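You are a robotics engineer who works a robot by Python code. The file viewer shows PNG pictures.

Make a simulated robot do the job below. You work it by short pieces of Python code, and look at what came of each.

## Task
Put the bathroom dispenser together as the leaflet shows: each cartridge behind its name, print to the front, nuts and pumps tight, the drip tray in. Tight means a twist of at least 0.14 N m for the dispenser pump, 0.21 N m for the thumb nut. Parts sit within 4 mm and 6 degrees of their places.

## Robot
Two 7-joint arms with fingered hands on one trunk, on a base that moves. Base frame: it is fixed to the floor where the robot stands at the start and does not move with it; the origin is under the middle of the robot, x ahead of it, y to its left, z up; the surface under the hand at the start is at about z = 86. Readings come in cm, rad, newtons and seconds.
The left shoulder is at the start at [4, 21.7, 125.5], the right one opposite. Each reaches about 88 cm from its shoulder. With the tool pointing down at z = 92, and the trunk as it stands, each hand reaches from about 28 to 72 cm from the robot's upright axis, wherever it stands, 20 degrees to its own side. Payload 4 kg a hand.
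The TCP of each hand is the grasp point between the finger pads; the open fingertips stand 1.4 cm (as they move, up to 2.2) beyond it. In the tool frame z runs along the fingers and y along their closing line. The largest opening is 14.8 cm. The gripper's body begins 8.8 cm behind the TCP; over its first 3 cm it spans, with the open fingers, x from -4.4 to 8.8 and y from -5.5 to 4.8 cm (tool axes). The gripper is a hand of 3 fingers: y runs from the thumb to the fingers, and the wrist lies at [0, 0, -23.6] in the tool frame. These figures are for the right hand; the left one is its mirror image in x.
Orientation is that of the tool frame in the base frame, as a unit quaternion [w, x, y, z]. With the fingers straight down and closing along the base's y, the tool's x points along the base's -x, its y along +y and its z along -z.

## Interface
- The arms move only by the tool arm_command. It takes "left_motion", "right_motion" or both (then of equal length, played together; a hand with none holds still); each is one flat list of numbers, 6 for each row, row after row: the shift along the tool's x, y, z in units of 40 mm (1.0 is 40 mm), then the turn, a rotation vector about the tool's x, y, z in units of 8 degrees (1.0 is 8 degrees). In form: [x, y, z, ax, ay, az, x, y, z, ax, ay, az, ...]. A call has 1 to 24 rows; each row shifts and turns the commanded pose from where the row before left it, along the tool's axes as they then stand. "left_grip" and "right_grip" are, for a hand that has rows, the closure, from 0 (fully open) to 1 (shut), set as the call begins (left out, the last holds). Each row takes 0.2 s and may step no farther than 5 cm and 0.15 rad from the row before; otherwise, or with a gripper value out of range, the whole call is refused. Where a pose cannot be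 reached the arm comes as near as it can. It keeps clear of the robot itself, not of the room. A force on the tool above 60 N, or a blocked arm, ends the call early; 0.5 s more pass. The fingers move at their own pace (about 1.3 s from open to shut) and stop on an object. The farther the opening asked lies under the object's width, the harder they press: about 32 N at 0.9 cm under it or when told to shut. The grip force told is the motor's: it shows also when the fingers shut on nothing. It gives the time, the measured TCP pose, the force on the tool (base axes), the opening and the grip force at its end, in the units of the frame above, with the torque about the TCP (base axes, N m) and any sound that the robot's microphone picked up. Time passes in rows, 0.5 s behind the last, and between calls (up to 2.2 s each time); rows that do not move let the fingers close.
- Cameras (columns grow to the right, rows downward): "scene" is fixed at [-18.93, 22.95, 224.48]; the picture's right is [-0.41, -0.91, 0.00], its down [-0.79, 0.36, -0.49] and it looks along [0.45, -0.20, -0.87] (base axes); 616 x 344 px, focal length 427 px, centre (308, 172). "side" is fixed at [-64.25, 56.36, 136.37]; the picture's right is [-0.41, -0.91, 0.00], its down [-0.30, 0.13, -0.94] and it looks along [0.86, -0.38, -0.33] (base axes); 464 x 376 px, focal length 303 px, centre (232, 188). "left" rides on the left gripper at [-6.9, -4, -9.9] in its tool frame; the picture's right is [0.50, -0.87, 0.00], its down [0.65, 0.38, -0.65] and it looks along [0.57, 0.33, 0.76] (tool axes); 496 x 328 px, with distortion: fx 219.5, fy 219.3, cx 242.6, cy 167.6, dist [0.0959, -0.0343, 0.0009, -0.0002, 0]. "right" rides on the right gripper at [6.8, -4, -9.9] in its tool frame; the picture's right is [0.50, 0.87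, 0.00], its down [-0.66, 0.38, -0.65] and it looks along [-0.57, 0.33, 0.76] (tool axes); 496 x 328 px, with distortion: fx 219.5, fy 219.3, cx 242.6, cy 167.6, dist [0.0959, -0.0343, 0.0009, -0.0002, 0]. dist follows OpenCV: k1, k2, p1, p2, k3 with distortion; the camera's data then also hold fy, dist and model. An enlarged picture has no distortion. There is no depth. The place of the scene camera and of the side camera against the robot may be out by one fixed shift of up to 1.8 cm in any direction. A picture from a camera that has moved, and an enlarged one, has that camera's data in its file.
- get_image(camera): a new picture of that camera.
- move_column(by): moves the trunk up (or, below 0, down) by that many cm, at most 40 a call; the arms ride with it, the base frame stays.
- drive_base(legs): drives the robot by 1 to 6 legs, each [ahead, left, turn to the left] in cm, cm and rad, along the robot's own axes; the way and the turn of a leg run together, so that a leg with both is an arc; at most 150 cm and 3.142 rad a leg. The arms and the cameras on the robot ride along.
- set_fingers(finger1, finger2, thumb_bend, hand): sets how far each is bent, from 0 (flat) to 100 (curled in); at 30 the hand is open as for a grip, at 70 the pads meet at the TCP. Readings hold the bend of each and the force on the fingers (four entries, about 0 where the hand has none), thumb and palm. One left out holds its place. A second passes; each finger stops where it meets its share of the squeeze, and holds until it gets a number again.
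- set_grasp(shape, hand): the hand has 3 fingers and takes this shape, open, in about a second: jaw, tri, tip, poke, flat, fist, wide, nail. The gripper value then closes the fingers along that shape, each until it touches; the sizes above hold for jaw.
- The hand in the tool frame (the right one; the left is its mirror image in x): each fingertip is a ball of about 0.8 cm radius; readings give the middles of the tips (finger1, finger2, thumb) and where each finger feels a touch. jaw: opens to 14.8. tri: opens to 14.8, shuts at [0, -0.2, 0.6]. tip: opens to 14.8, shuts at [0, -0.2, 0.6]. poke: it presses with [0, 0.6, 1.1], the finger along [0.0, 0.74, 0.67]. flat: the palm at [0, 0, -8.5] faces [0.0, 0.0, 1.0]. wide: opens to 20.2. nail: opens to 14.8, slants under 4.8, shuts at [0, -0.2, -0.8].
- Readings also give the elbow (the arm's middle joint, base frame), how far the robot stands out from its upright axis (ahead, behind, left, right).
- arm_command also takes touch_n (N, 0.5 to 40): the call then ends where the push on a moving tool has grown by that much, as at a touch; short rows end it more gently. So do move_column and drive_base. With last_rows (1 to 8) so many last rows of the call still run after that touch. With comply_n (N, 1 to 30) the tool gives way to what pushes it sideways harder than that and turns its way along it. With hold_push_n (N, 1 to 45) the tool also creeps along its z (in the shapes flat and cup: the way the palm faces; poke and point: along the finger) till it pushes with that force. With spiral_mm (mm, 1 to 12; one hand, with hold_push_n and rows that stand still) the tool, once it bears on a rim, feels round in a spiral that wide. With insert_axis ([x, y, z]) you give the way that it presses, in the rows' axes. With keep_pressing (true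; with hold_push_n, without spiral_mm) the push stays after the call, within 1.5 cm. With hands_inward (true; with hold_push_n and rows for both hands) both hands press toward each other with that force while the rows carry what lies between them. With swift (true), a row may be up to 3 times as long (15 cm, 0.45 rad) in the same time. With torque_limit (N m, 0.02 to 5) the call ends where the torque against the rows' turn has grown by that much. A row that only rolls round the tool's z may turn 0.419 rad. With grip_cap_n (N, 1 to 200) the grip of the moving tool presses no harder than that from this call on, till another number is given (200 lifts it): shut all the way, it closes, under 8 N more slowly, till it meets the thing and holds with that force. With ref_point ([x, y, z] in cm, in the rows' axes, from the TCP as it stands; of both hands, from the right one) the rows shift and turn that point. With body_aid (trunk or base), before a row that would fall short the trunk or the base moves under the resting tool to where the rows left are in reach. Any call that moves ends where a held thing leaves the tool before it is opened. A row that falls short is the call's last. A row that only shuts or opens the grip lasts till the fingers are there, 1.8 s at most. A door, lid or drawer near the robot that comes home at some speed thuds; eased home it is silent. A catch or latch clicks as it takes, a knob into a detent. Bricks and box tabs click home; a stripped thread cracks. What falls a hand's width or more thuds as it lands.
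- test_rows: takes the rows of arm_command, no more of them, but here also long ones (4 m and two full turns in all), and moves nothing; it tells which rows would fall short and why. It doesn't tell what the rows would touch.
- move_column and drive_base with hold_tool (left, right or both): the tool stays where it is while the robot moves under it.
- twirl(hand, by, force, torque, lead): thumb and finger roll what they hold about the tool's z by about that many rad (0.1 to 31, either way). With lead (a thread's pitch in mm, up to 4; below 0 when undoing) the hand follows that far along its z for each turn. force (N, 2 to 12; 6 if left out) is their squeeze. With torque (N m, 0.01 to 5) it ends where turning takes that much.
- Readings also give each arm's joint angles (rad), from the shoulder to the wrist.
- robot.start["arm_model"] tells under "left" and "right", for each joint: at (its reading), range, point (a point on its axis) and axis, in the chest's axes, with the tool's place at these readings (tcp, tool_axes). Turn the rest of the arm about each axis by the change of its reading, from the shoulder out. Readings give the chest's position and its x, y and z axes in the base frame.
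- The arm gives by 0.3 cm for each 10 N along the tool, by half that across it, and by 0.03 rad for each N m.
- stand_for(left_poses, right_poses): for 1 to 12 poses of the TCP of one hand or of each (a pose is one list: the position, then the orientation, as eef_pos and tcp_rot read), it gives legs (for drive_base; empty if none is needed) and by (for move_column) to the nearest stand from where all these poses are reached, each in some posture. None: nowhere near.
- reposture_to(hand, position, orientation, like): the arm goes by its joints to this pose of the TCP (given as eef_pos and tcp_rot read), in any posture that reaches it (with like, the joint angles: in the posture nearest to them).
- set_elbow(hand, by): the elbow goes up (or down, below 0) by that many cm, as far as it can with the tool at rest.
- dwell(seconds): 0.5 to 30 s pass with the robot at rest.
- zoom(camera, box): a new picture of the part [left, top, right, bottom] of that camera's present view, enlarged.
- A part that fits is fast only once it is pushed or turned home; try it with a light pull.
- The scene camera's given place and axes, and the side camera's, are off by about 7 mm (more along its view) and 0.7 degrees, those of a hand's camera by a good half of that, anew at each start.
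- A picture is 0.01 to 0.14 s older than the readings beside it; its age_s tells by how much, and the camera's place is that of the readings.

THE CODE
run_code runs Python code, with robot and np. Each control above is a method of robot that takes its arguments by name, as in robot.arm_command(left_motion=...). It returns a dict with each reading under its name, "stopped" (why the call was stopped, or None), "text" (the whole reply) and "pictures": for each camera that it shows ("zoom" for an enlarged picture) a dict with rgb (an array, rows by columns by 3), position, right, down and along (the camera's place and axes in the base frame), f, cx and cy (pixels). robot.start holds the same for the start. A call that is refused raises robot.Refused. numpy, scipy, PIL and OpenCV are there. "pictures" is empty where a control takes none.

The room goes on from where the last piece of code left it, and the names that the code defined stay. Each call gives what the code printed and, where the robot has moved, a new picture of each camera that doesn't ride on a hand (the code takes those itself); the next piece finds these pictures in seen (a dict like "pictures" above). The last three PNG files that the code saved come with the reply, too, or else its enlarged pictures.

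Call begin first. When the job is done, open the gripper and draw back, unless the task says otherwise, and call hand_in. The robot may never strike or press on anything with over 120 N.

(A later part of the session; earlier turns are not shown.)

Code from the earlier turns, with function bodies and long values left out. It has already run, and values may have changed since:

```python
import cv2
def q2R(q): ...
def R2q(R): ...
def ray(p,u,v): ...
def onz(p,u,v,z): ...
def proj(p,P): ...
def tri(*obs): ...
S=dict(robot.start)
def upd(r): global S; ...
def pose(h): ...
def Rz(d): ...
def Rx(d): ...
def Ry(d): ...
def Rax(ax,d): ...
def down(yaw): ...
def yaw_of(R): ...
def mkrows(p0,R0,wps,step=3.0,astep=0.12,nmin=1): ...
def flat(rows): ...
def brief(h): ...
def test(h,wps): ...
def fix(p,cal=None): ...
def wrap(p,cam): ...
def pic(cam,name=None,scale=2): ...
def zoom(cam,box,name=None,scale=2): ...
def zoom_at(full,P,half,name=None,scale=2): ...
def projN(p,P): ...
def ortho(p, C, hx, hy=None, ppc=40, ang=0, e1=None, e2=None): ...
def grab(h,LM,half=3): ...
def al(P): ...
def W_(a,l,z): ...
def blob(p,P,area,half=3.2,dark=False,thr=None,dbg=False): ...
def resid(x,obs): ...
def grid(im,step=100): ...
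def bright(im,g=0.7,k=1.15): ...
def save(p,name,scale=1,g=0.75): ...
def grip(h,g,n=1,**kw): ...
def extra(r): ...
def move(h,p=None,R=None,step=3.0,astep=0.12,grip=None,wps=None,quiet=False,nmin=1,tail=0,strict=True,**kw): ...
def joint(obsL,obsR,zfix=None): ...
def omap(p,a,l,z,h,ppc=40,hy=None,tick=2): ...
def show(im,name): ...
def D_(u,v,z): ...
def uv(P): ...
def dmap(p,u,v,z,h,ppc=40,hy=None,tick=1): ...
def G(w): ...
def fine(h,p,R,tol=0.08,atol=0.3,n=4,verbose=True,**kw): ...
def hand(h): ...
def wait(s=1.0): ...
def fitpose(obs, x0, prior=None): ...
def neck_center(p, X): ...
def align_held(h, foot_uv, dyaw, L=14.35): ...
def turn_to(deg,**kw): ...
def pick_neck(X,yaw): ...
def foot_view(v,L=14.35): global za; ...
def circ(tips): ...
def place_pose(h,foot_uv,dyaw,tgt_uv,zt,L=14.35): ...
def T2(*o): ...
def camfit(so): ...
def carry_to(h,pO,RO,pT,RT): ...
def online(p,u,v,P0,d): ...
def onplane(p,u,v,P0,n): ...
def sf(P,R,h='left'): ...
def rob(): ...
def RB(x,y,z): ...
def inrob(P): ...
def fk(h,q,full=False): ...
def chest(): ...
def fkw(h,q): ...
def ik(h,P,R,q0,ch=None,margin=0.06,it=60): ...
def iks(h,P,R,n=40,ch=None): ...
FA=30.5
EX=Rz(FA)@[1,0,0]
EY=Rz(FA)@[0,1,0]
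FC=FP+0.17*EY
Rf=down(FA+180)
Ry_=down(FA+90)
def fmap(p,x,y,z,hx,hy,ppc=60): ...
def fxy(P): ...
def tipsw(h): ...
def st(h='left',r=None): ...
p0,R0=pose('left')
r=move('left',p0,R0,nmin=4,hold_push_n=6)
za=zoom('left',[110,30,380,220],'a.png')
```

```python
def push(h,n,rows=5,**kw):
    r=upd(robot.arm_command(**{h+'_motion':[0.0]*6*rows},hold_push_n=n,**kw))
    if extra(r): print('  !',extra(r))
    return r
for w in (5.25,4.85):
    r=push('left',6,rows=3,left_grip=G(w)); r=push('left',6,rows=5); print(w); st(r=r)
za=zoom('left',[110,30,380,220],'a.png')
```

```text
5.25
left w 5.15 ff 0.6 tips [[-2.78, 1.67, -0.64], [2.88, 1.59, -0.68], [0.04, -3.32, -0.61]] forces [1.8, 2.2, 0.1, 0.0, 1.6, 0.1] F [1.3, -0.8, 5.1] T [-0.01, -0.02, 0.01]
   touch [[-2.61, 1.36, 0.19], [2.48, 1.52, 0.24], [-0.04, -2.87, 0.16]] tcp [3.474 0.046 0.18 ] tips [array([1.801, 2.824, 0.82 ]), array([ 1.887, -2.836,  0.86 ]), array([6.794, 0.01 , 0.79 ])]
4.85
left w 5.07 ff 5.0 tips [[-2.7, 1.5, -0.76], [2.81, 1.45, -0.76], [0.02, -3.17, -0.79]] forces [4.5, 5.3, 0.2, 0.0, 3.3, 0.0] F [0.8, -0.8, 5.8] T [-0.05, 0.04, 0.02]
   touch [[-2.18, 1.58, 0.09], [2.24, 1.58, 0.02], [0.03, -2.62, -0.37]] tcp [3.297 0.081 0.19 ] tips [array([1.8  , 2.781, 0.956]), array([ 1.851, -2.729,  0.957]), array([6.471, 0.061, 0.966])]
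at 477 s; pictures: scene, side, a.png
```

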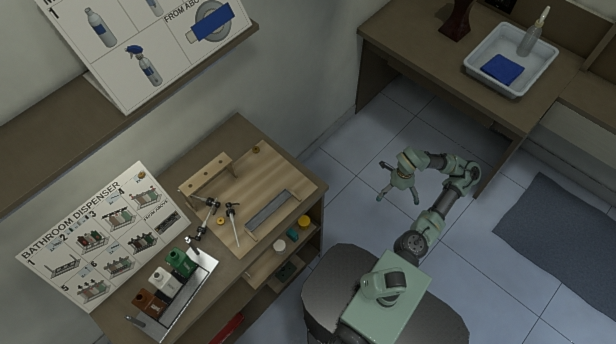

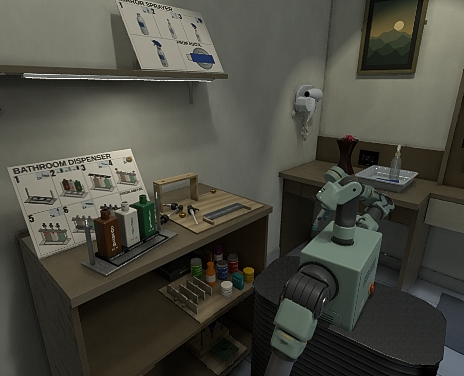

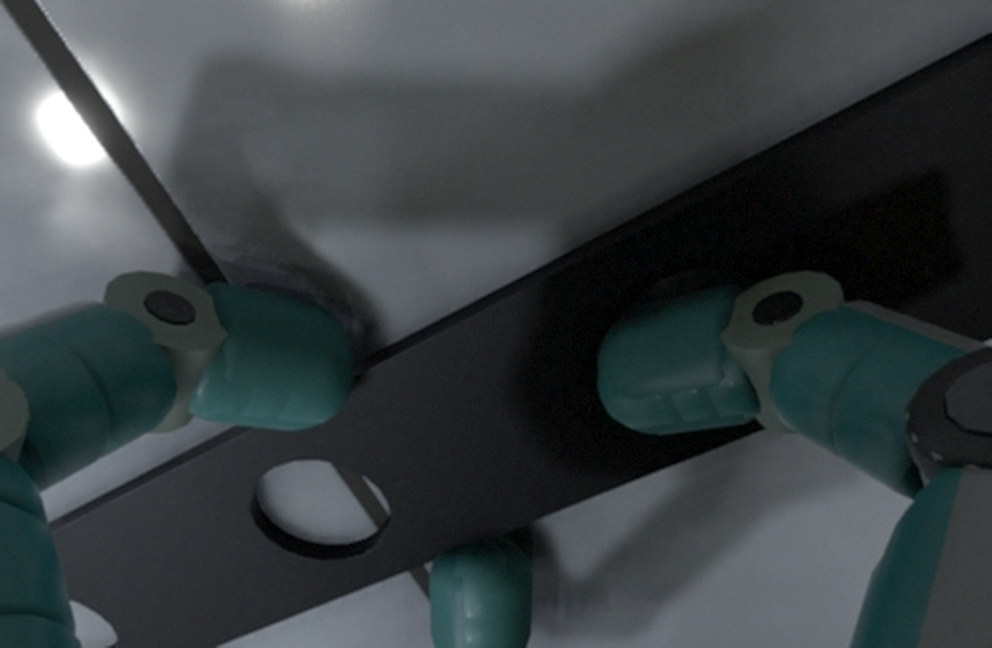

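```python
r=push('left',6,rows=5,left_grip=1.0,grip_cap_n=15); st(r=r)
za=zoom('left',[110,30,380,220],'b.png')
p0,R0=pose('left')
r=move('left',p0+[0,0,2.2],R0,step=0.55,tail=1,strict=False); st(r=r)
r=wait(2); st(r=r); print(S['left_mean force'])
fa=pic('left','a.png')
```

```text
left w 4.99 ff 5.2 tips [[-2.78, 1.61, -0.7], [2.78, 1.54, -0.63], [0.02, -3.17, -0.79]] forces [4.9, 5.9, 0.0, 0.0, 3.0, 0.1] F [0.5, -0.2, 7.1] T [-0.03, 0.02, 0.02]
   touch [[-2.19, 1.59, 0.05], [2.35, 1.63, -0.04], [-0.02, -2.63, -0.27]] tcp [3.328 0.074 0.19 ] tips [array([1.711, 2.85 , 0.89 ]), array([ 1.797, -2.71 ,  0.825]), array([6.5  , 0.064, 0.975])]
   ! ['stopped in row 5 (left hand): the held thing left the tool; the commanded pose is now the measured one']
left t 480.4 p [-12.77  25.52   2.21] yaw 120.6 tilt 0.1 F [-0.2, -0.7, 0.2] T [0.02, -0.02, 0.01] w 2.01 ff 0.1 q [0.054, 0.682, -1.477, 0.981, 0.463, -0.375, -1.88] elb [-18.47, 28.75, 53.51] stop stopped in row 5 (left hand): the held thing left the tool; the commanded pose is now the measured one
left w 2.01 ff 0.1 tips [[-1.47, 0.86, -0.77], [1.52, 0.87, -0.82], [0.0, -1.87, -0.8]] forces [0.0, 0.0, 0.0, 0.0, 0.0, 0.1] F [-0.2, -0.7, 0.2] T [0.02, -0.02, 0.01]
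   touch None tcp [ 3.364 -0.121  2.21 ] tips [array([2.503, 1.346, 2.983]), array([ 2.497, -1.644,  3.028]), array([ 5.235, -0.12 ,  3.008])]
left w 0.0 ff 15.3 tips [[-0.49, 0.26, -0.73], [0.46, 0.29, -0.71], [0.05, -0.71, -0.85]] forces [0.0, 0.1, 0.0, 0.0, 0.1, 0.0] F [0.2, 0.5, 0.9] T [0.02, -0.03, 0.05]
   touch None tcp [ 3.381 -0.131  2.21 ] tips [array([3.121, 0.357, 2.941]), array([ 3.092, -0.593,  2.919]), array([ 4.092, -0.182,  3.059])]
[-0.06, -0.01, 0.01]
at 482 s; pictures: scene, side, b.png, a.png
```

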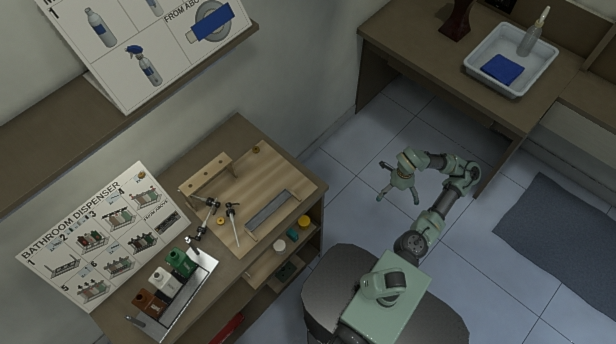

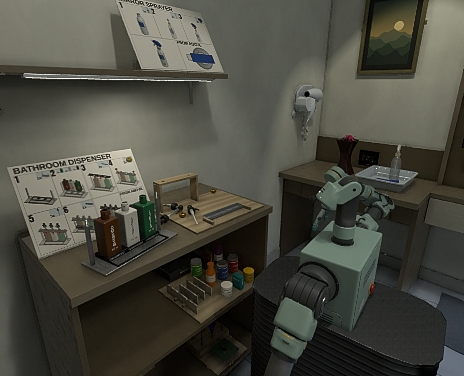

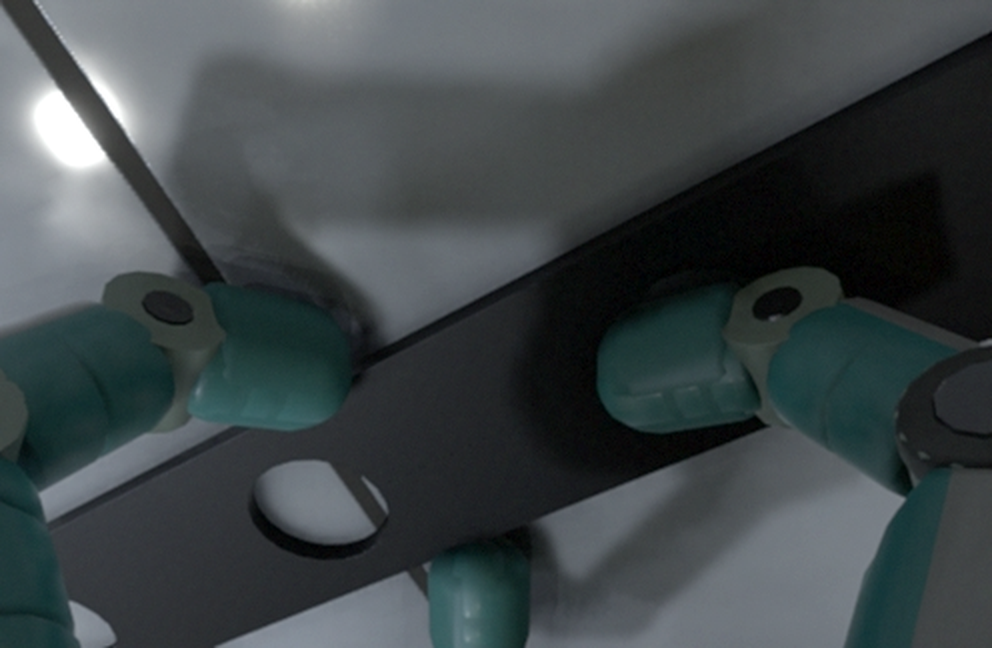

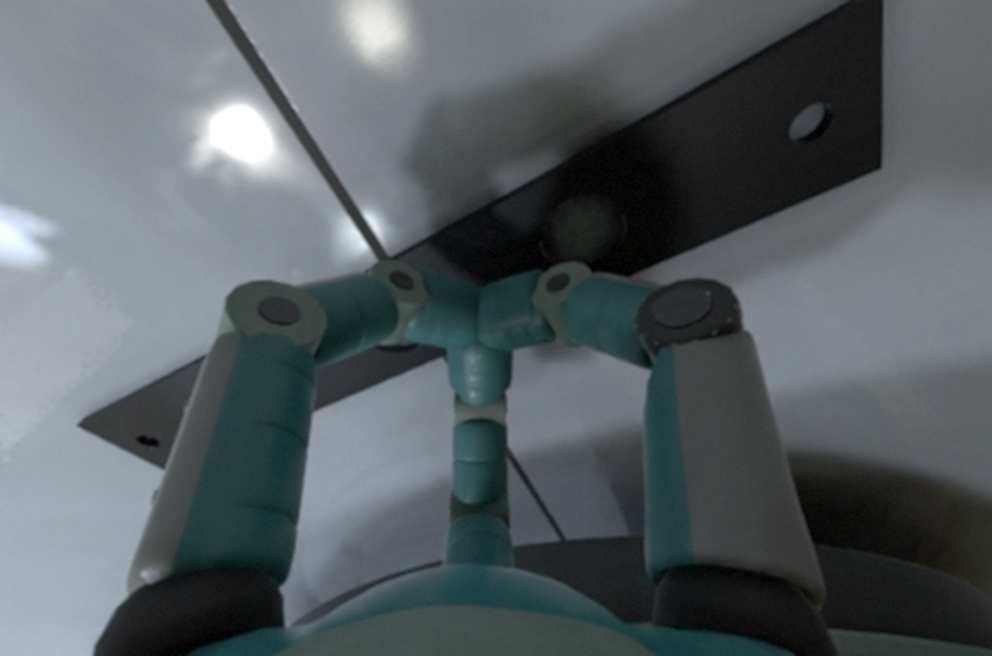

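```python
Rf=down(FA+180)
move('left',FC-2.19*EY+[0,0,4],Rf,astep=0.14,grip=G(2.2),tail=3,grip_cap_n=200)
fine('left',FC-2.19*EY+[0,0,2.5],Rf); st(); brief('left')
fa=pic('left','a.png'); za=zoom('left',[110,10,380,220])
show(fmap(za,0,0,0.4,9,4.5),'b.png')
```

```text
left t 485.4 p [-14.76  22.14   4.04] yaw -149.8 tilt 0.3 F [-0.2, 0.4, -0.2] T [-0.02, -0.03, -0.01] w 2.18 ff 0.1 q [-0.347, 0.59, -0.7, 1.166, 0.522, -0.63, -0.841] elb [-26.4, 21.52, 52.98] stop None
fine 3 err [0.059 0.05  0.04 ] ang 0.27 F [-0.2, 0.2, -0.5]
left w 2.18 ff 0.0 tips [[-1.71, 0.97, -0.75], [1.74, 1.12, -0.74], [0.0, -1.93, -0.84]] forces [0.0, 0.0, 0.1, 0.1, 0.0, 0.1] F [-0.2, 0.2, -0.5] T [0.0, -0.02, 0.01]
   touch None tcp [ 0.076 -2.177  2.54 ] tips [array([-1.629, -3.154,  3.293]), array([ 1.822, -3.29 ,  3.276]), array([ 0.069, -0.247,  3.381])]
left t 488.9 p [-14.56  22.08   2.54] yaw -149.3 tilt 0.1 F [-0.2, 0.2, -0.5] T [0.0, -0.02, 0.01] w 2.18 ff 0.0 q [-0.302, 0.557, -0.728, 1.061, 0.536, -0.569, -0.88] elb [-24.9, 21.11, 52.1] stop None
at 489 s; pictures: scene, side, a.png, b.png
```

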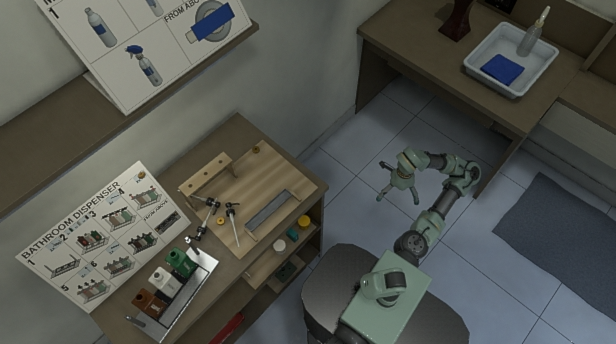

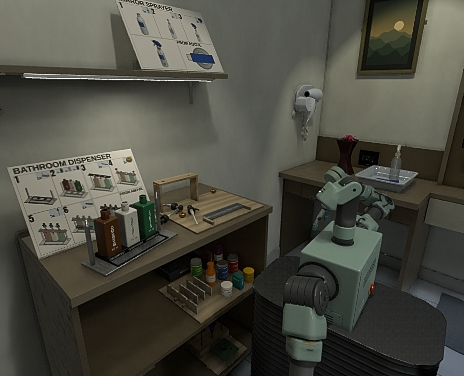

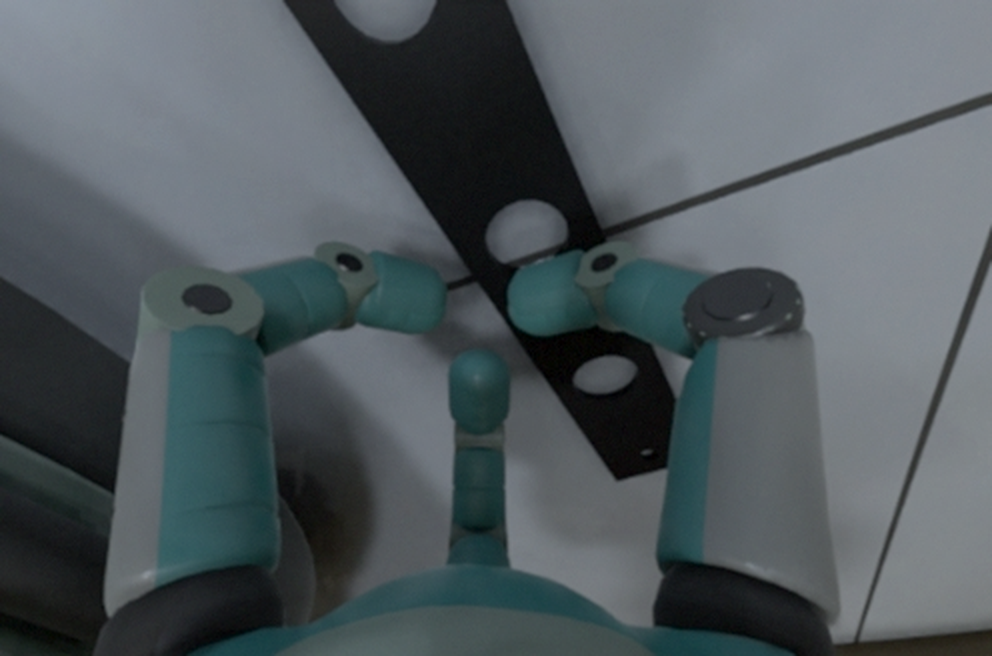

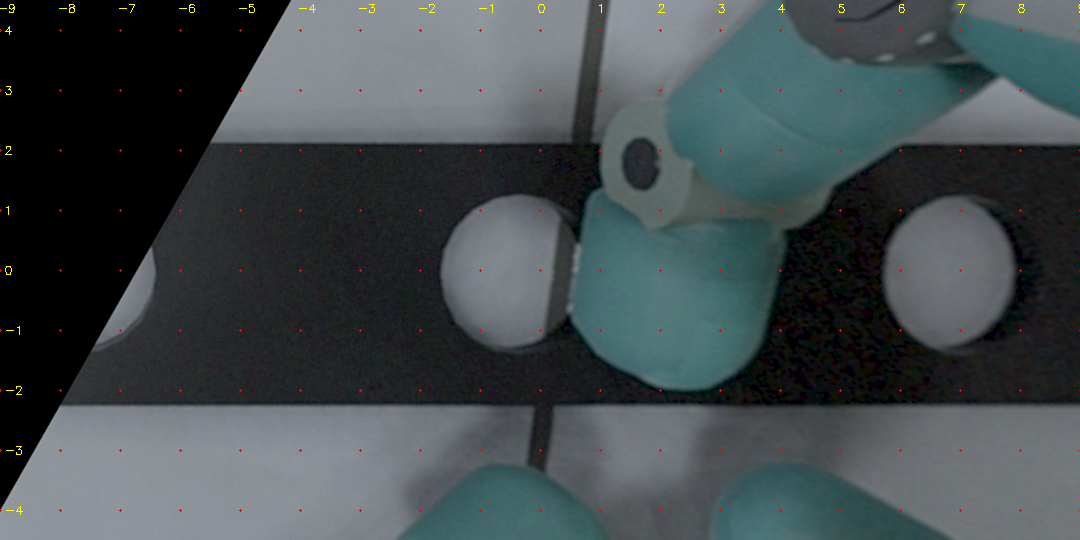

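```python
fine('left',FC-0.37*EX-2.2*EY+[0,0,1.0],Rf,tol=0.07)
p0,R0=pose('left')
r=move('left',p0+[0,0,-1.5],R0,step=0.15,touch_n=3,tail=1); st(r=r)
r=push('left',4,rows=4); st(r=r)
r=push('left',4,rows=8,left_grip=1.0,grip_cap_n=8); st(r=r)
za=zoom('left',[150,60,340,220],'a.png')
```

```text
fine 3 err [ 0.052  0.016 -0.05 ] ang 0.49 F [-0.6, 0.4, -0.2]
   ! ["stopped in row 10 (left hand): the force on the tool changed by as much as was asked; the commanded pose now lies on the row's line, as far along as the tool got"]
left t 494.0 p [-14.89  21.86   0.03] yaw -149.1 tilt 0.4 F [0.3, -0.5, 1.2] T [0.04, -0.01, -0.01] w 2.24 ff 0.1 q [-0.232, 0.496, -0.792, 0.864, 0.564, -0.447, -0.962] elb [-22.62, 20.04, 50.22] stop stopped in row 10 (left hand): the force on the tool changed by as much as was asked; the commanded pose now lies on the row's line, as far along as the tool got
left w 2.24 ff 0.1 tips [[-1.71, 0.97, -0.75], [1.74, 1.12, -0.74], [0.0, -1.93, -0.84]] forces [0.1, 0.0, 0.0, 0.0, 0.9, 0.0] F [0.3, -0.5, 1.2] T [0.04, -0.01, -0.01]
   touch [None, None, [0.02, -3.48, -0.39]] tcp [-0.32  -2.199  0.03 ] tips [array([-2.02 , -3.182,  0.786]), array([ 1.43 , -3.311,  0.757]), array([-0.328, -0.272,  0.877])]
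left w 2.24 ff 0.1 tips [[-1.71, 0.97, -0.75], [1.74, 1.12, -0.74], [0.0, -1.93, -0.84]] forces [0.1, 0.0, 0.0, 0.1, 4.3, 0.0] F [-0.5, -0.7, 5.0] T [0.14, 0.03, 0.06]
   touch [None, None, [0.01, -3.35, -0.43]] tcp [-0.265 -2.185  0.03 ] tips [array([-1.963, -3.173,  0.786]), array([ 1.488, -3.295,  0.752]), array([-0.275, -0.26 ,  0.882])]
left w 1.01 ff 5.1 tips [[-0.9, 0.65, -1.09], [0.47, 0.57, -0.94], [0.0, -1.5, -0.9]] forces [1.8, 4.7, 0.1, 0.0, 6.2, 0.0] F [0.3, 0.5, 1.5] T [0.01, 0.02, -0.02]
   touch [[-0.5, 0.08, -0.45], [0.31, 0.01, -0.24], [-0.01, -0.92, -0.51]] tcp [-0.219 -2.165 -0.02 ] tips [array([-1.105, -2.826,  1.075]), array([ 0.263, -2.737,  0.913]), array([-0.22 , -0.67 ,  0.887])]
at 498 s; pictures: scene, side, a.png
```

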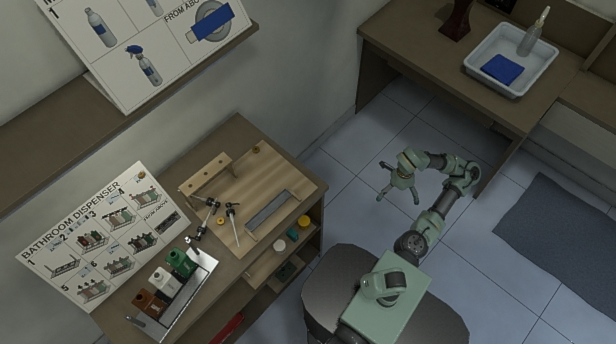

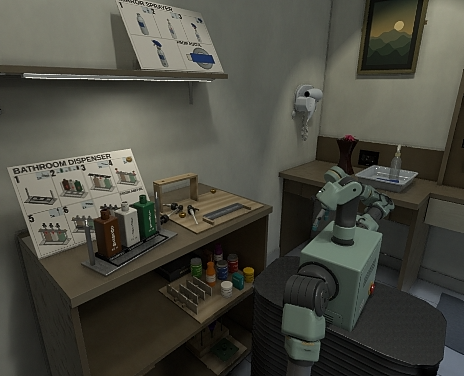

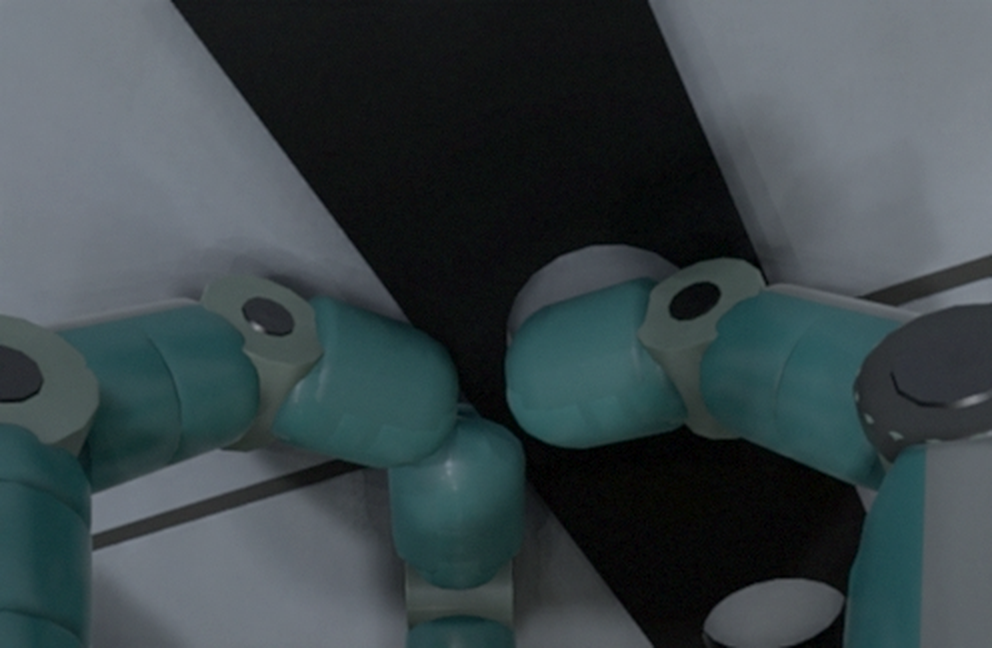

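```python
p0,R0=pose('left')
r=move('left',p0+[0,0,1.0]+0.12*EY,R0,step=0.35,tail=1,strict=False); st(r=r)
za=zoom('left',[110,10,380,220],'a.png')
```

```text
left t 498.6 p [-15.03  22.02   0.84] yaw -149.1 tilt 0.5 F [0.0, 0.5, -0.7] T [0.01, 0.02, -0.02] w 0.72 ff 8.3 q [-0.258, 0.522, -0.775, 0.935, 0.553, -0.487, -0.929] elb [-23.21, 20.85, 51.06] stop None
left w 0.72 ff 8.3 tips [[-0.94, 0.48, -0.99], [0.44, 0.5, -0.96], [0.01, -1.53, -0.66]] forces [4.2, 7.5, 0.0, 0.1, 7.9, 0.0] F [0.0, 0.5, -0.7] T [0.01, 0.02, -0.02]
   touch [[-0.37, 0.25, -0.6], [0.03, 0.14, -0.24], [-0.12, -0.95, -0.14]] tcp [-0.36 -1.99  0.84] tips [array([-1.289, -2.478,  1.836]), array([ 0.091, -2.489,  1.796]), array([-0.354, -0.461,  1.503])]
at 499 s; pictures: scene, side, a.png
```

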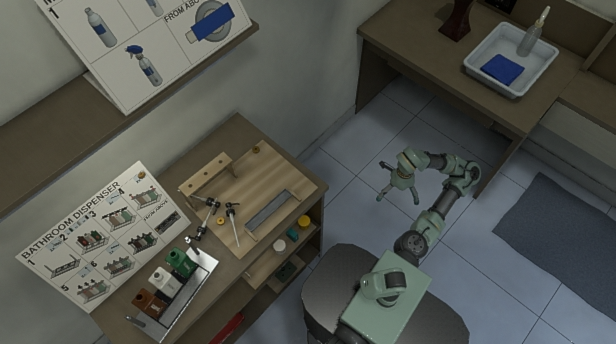

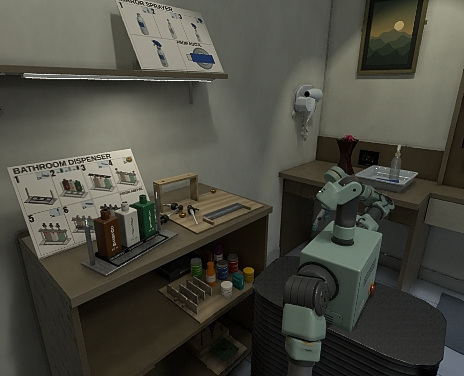

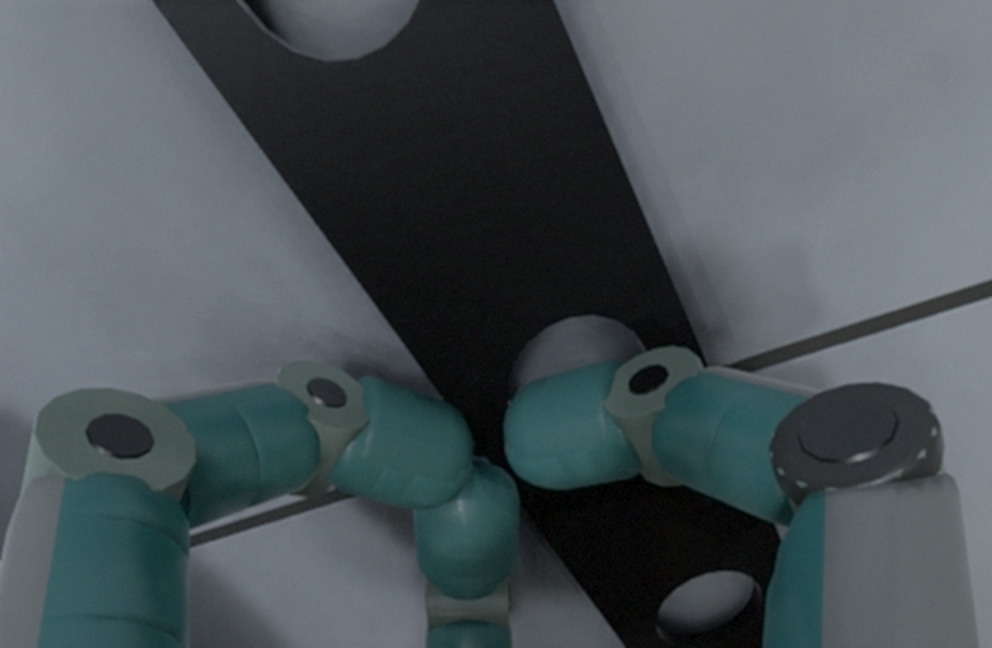

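```python
p0,R0=pose('left')
r=move('left',p0+[0,0,1.4]+0.55*EY,R0,step=0.35,tail=1,strict=False); st(r=r)
za=zoom('left',[110,10,380,220],'a.png')
if S['left_grip_width']>0.15:
    p0,R0=pose('left')
    r=move('left',p0+[0,0,1.2]+1.0*EY,R0,step=0.35,tail=1,strict=False); st(r=r)
    za=zoom('left',[110,10,380,220],'b.png')
```

```text
left t 500.0 p [-15.09  22.46   2.33] yaw -149.1 tilt 0.5 F [0.7, -0.2, -1.1] T [-0.01, -0.03, 0.02] w 0.71 ff 8.0 q [-0.295, 0.564, -0.749, 1.037, 0.548, -0.545, -0.888] elb [-24.97, 21.68, 51.81] stop None
left w 0.71 ff 8.0 tips [[-0.89, 0.36, -1.13], [0.41, 0.38, -1.01], [0.01, -1.53, -0.66]] forces [0.0, 10.0, 0.0, 0.0, 7.5, 0.0] F [0.7, -0.2, -1.1] T [-0.01, -0.03, 0.02]
   touch [None, [-0.02, 0.02, -0.44], [-0.21, -1.01, 0.06]] tcp [-0.188 -1.58   2.33 ] tips [array([-1.067, -1.948,  3.466]), array([ 0.232, -1.96 ,  3.336]), array([-0.182, -0.052,  2.993])]
left t 501.8 p [-15.61  23.4    3.51] yaw -149.1 tilt 0.5 F [0.5, 0.1, -1.0] T [-0.02, -0.06, -0.01] w 0.65 ff 8.0 q [-0.321, 0.607, -0.738, 1.108, 0.564, -0.572, -0.869] elb [-25.93, 22.18, 53.04] stop None
left w 0.65 ff 8.0 tips [[-0.94, 0.28, -1.16], [0.31, 0.37, -1.1], [0.05, -1.55, -0.63]] forces [0.0, 11.5, 0.1, 0.0, 8.2, 0.1] F [0.5, 0.1, -1.0] T [-0.02, -0.06, -0.01]
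   touch [None, [-0.14, 0.03, -0.5], [-0.22, -1.11, 0.1]] tcp [-0.159 -0.506  3.51 ] tips [array([-1.088, -0.795,  4.677]), array([ 0.162, -0.877,  4.607]), array([-0.114,  1.042,  4.143])]
at 502 s; pictures: scene, side, a.png, b.png
```

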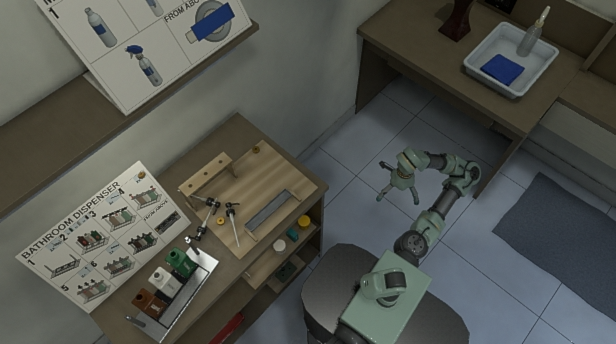

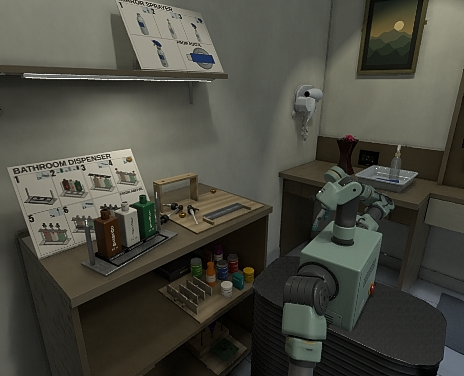

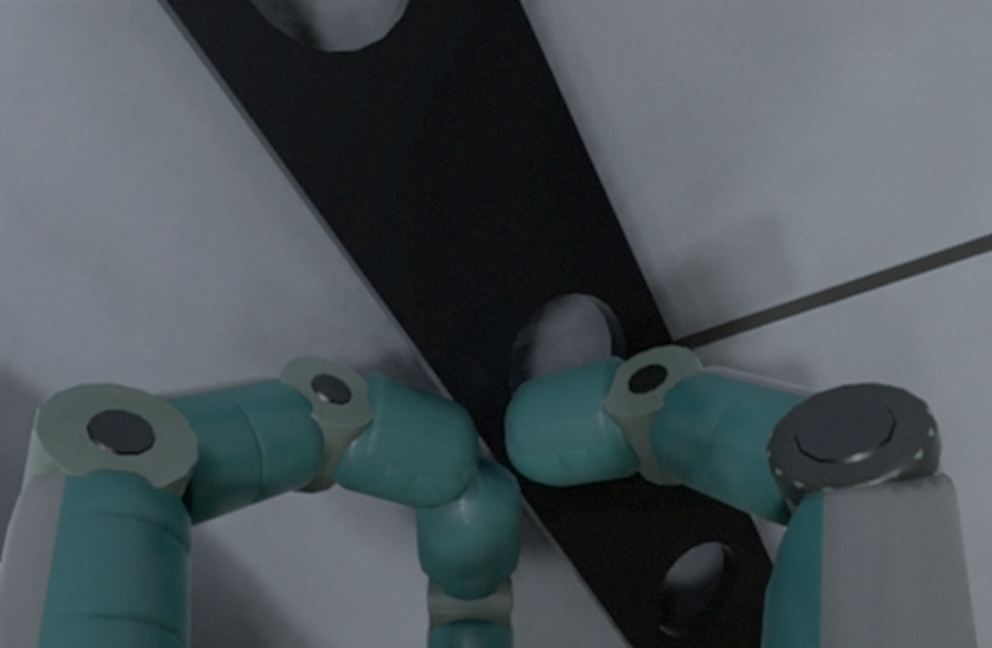

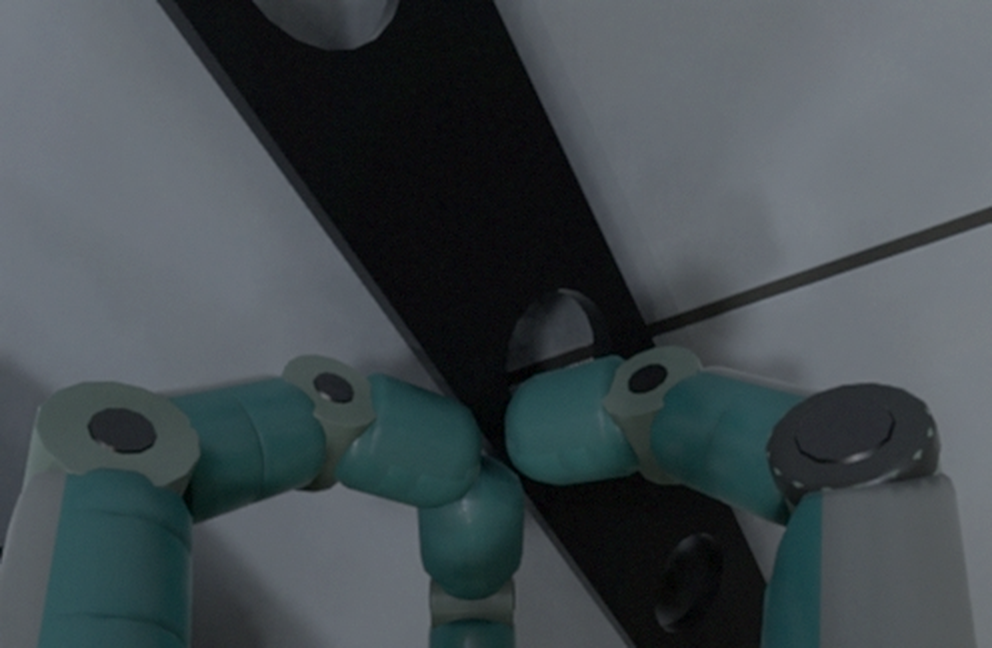

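```python
r=wait(1.0); print(S['left_mean force']); st(r=r)
fa=pic('left','a.png'); za=zoom('left',[110,0,400,260])
show(fmap(za,2,1,0.0,10,4.5,55),'b.png')
```

```text
[0.24, 0.12, -1.83]
left w 0.65 ff 7.7 tips [[-0.94, 0.28, -1.16], [0.31, 0.37, -1.1], [0.05, -1.55, -0.63]] forces [0.1, 11.6, 0.0, 0.1, 8.3, 0.0] F [-0.3, 0.0, -1.5] T [-0.01, -0.02, 0.01]
   touch [None, [-0.05, -0.01, -0.64], [-0.18, -1.03, 0.09]] tcp [-0.164 -0.515  3.49 ] tips [array([-1.093, -0.803,  4.657]), array([ 0.157, -0.885,  4.587]), array([-0.119,  1.034,  4.123])]
at 503 s; pictures: scene, side, a.png, b.png
```

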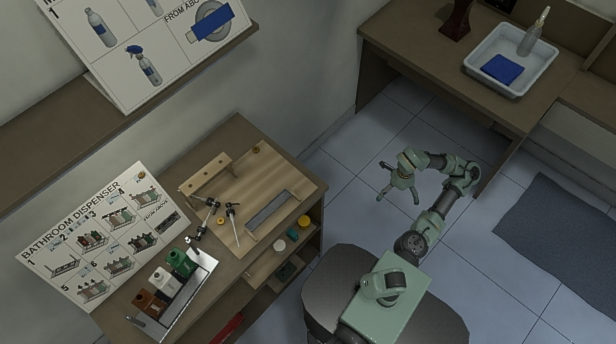

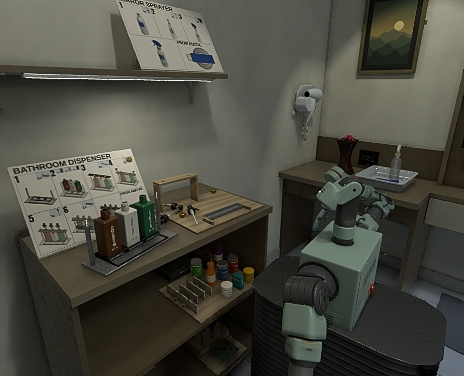

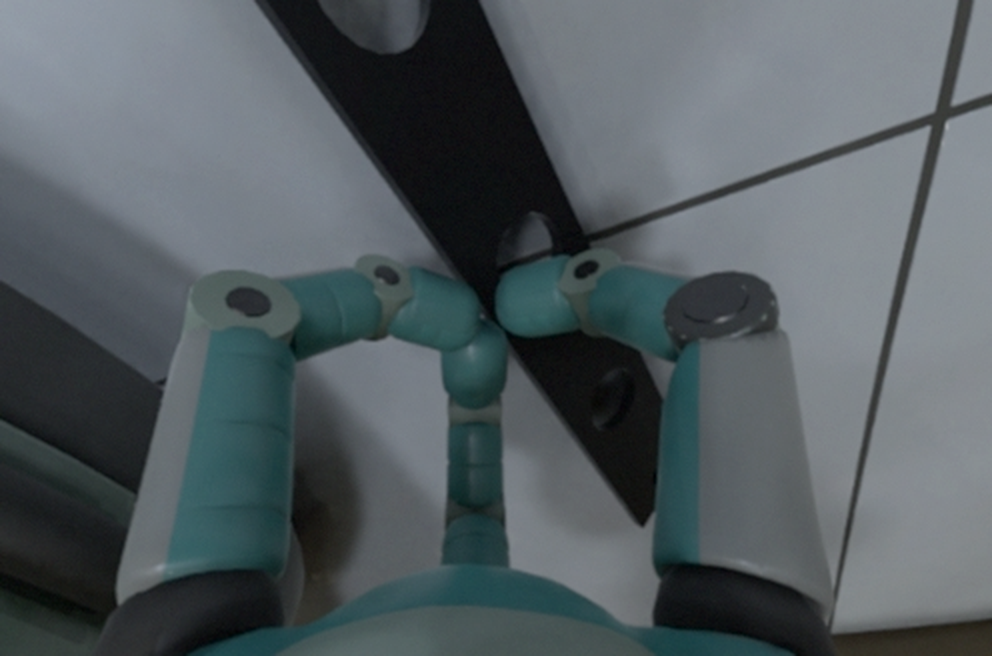

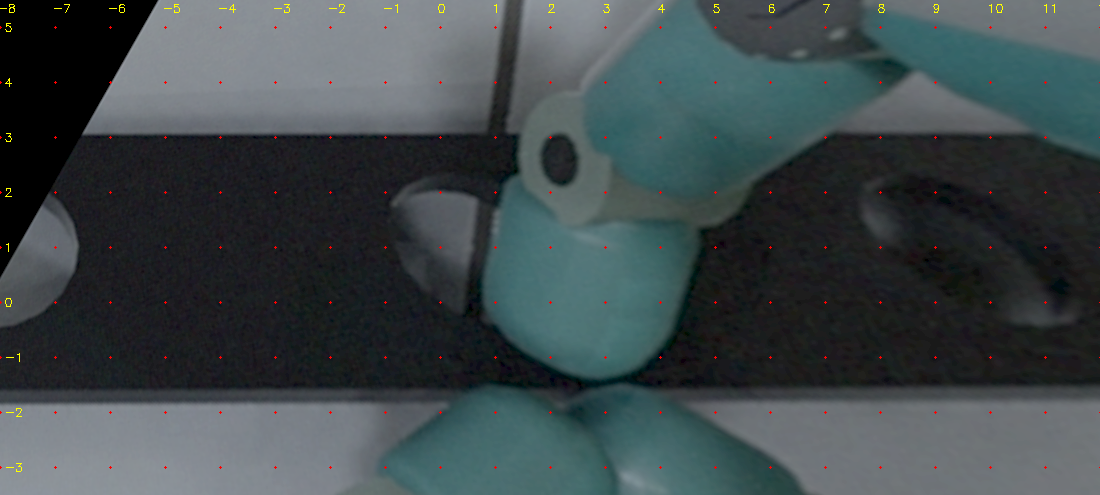

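```python
p=pic('left','l.png',2)
ps=pic('side','s.png',2)
pc=pic('scene','c.png',2)
print(FC,FA,EX,EY)
print(pose('left'))
```

```text
[-15.73   23.917   0.   ] 30.5 [0.862 0.508 0.   ] [-0.508  0.862  0.   ]
(array([-15.61,  23.39,   3.49]), array([[ 0.858,  0.513, -0.008],
       [ 0.513, -0.858, -0.002],
       [-0.008, -0.002, -1.   ]]))
at 503 s; pictures: l.png, s.png, c.png
```

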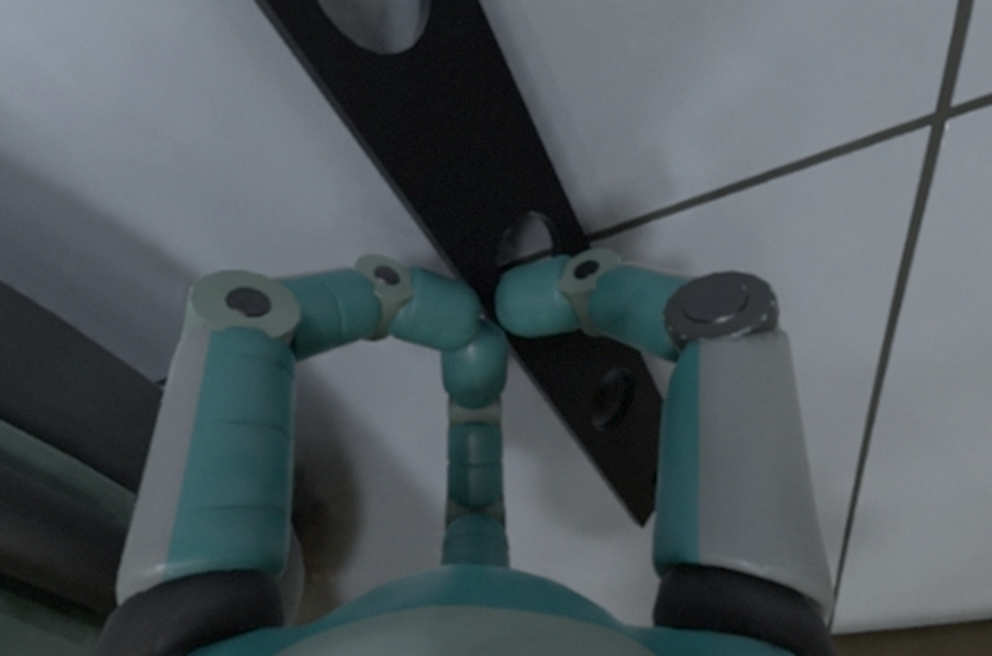

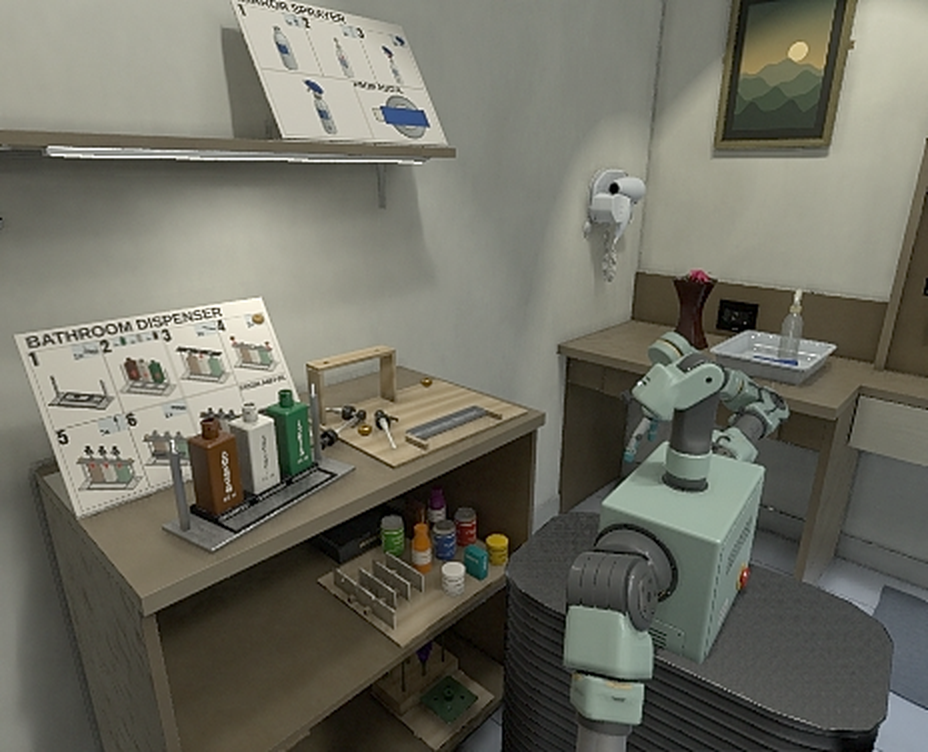

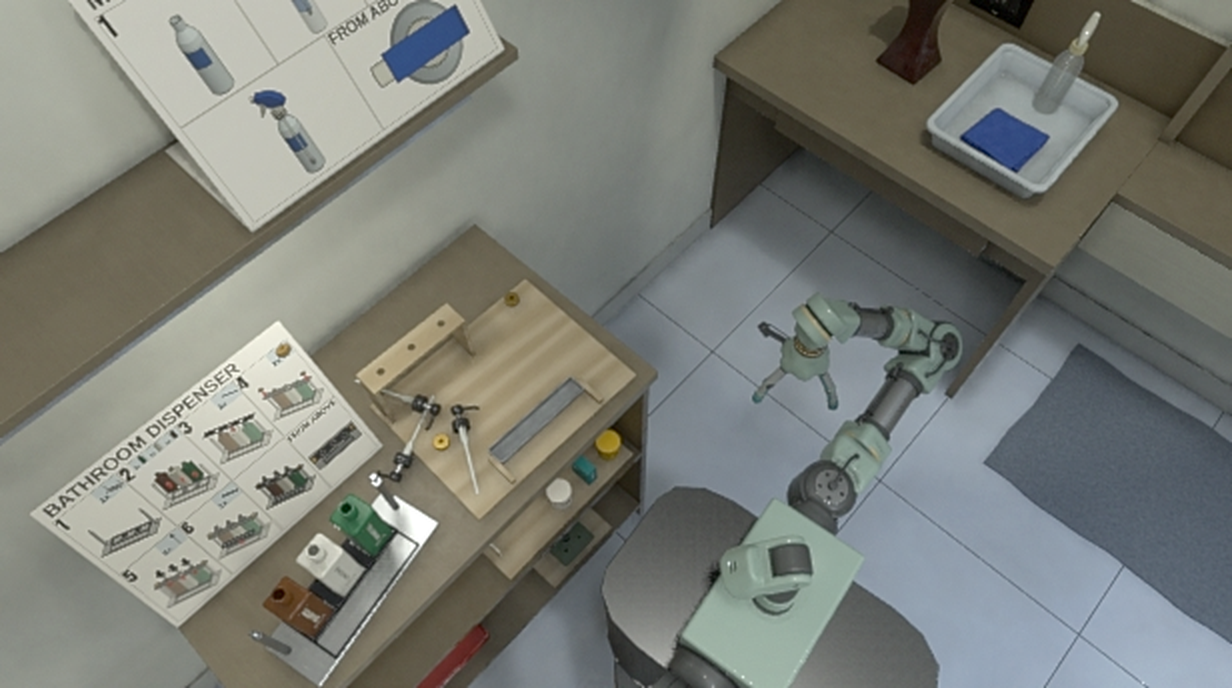

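```python
P,R=pose('left')
r=move('left',P+np.array([0,0,1.5]),R,step=0.4)
def rep(h='left'):
    print('t',S['time'],'P',S[h+'_eef_pos'],'F',S.get(h+'_mean force'),'T',S[h+'_ft_torque'],'w',S[h+'_grip_width'],'ff',S[h+'_finger forces'],'tips',S[h+'_fingertips'],'touch',S.get(h+'_touch'))
rep()
p1=pic('left','l1.png',2)
for i in range(3):
    wait(5); rep()
p2=pic('left','l2.png',2)
z=zoom('left',[190,90,330,200],'z.png')
```

```text
left t 504.1 p [-15.64  23.34   4.89] yaw -149.1 tilt 0.5 F [0.0, -0.2, -1.6] T [0.0, -0.01, -0.01] w 0.65 ff 8.3 q [-0.358, 0.639, -0.714, 1.201, 0.553, -0.628, -0.824] elb [-27.32, 22.97, 54.02] stop None
t 504.1 P [-15.64, 23.34, 4.89] F [0.24, 0.12, -1.83] T [0.0, -0.01, -0.01] w 0.65 ff [0.1, 11.7, 0.0, 0.0, 8.3, 0.0] tips [[-0.94, 0.28, -1.16], [0.31, 0.37, -1.1], [0.05, -1.55, -0.63]] touch [None, [-0.07, -0.02, -0.64], [-0.22, -1.03, 0.08]]
t 509.1 P [-15.62, 23.35, 4.91] F [-0.01, -0.07, -1.5] T [0.0, 0.01, 0.01] w 0.65 ff [0.0, 11.7, 0.0, 0.1, 8.2, 0.0] tips [[-0.94, 0.28, -1.16], [0.31, 0.37, -1.1], [0.05, -1.55, -0.63]] touch [None, [-0.08, -0.04, -0.58], [-0.25, -1.1, 0.06]]
t 514.1 P [-15.62, 23.35, 4.91] F [-0.12, 0.06, -1.31] T [0.0, -0.01, 0.01] w 0.65 ff [0.0, 11.7, 0.0, 0.0, 8.3, 0.0] tips [[-0.94, 0.28, -1.16], [0.31, 0.37, -1.1], [0.05, -1.55, -0.63]] touch [None, [-0.11, -0.03, -0.59], [-0.21, -1.08, 0.14]]
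t 519.1 P [-15.62, 23.35, 4.91] F [-0.15, 0.07, -1.49] T [-0.02, -0.01, -0.01] w 0.65 ff [0.1, 11.7, 0.1, 0.1, 8.3, 0.0] tips [[-0.94, 0.28, -1.16], [0.31, 0.37, -1.1], [0.05, -1.55, -0.63]] touch [None, [-0.07, -0.03, -0.59], [-0.16, -1.04, 0.16]]
at 519 s; pictures: scene, side, l1.png, l2.png, z.png
```

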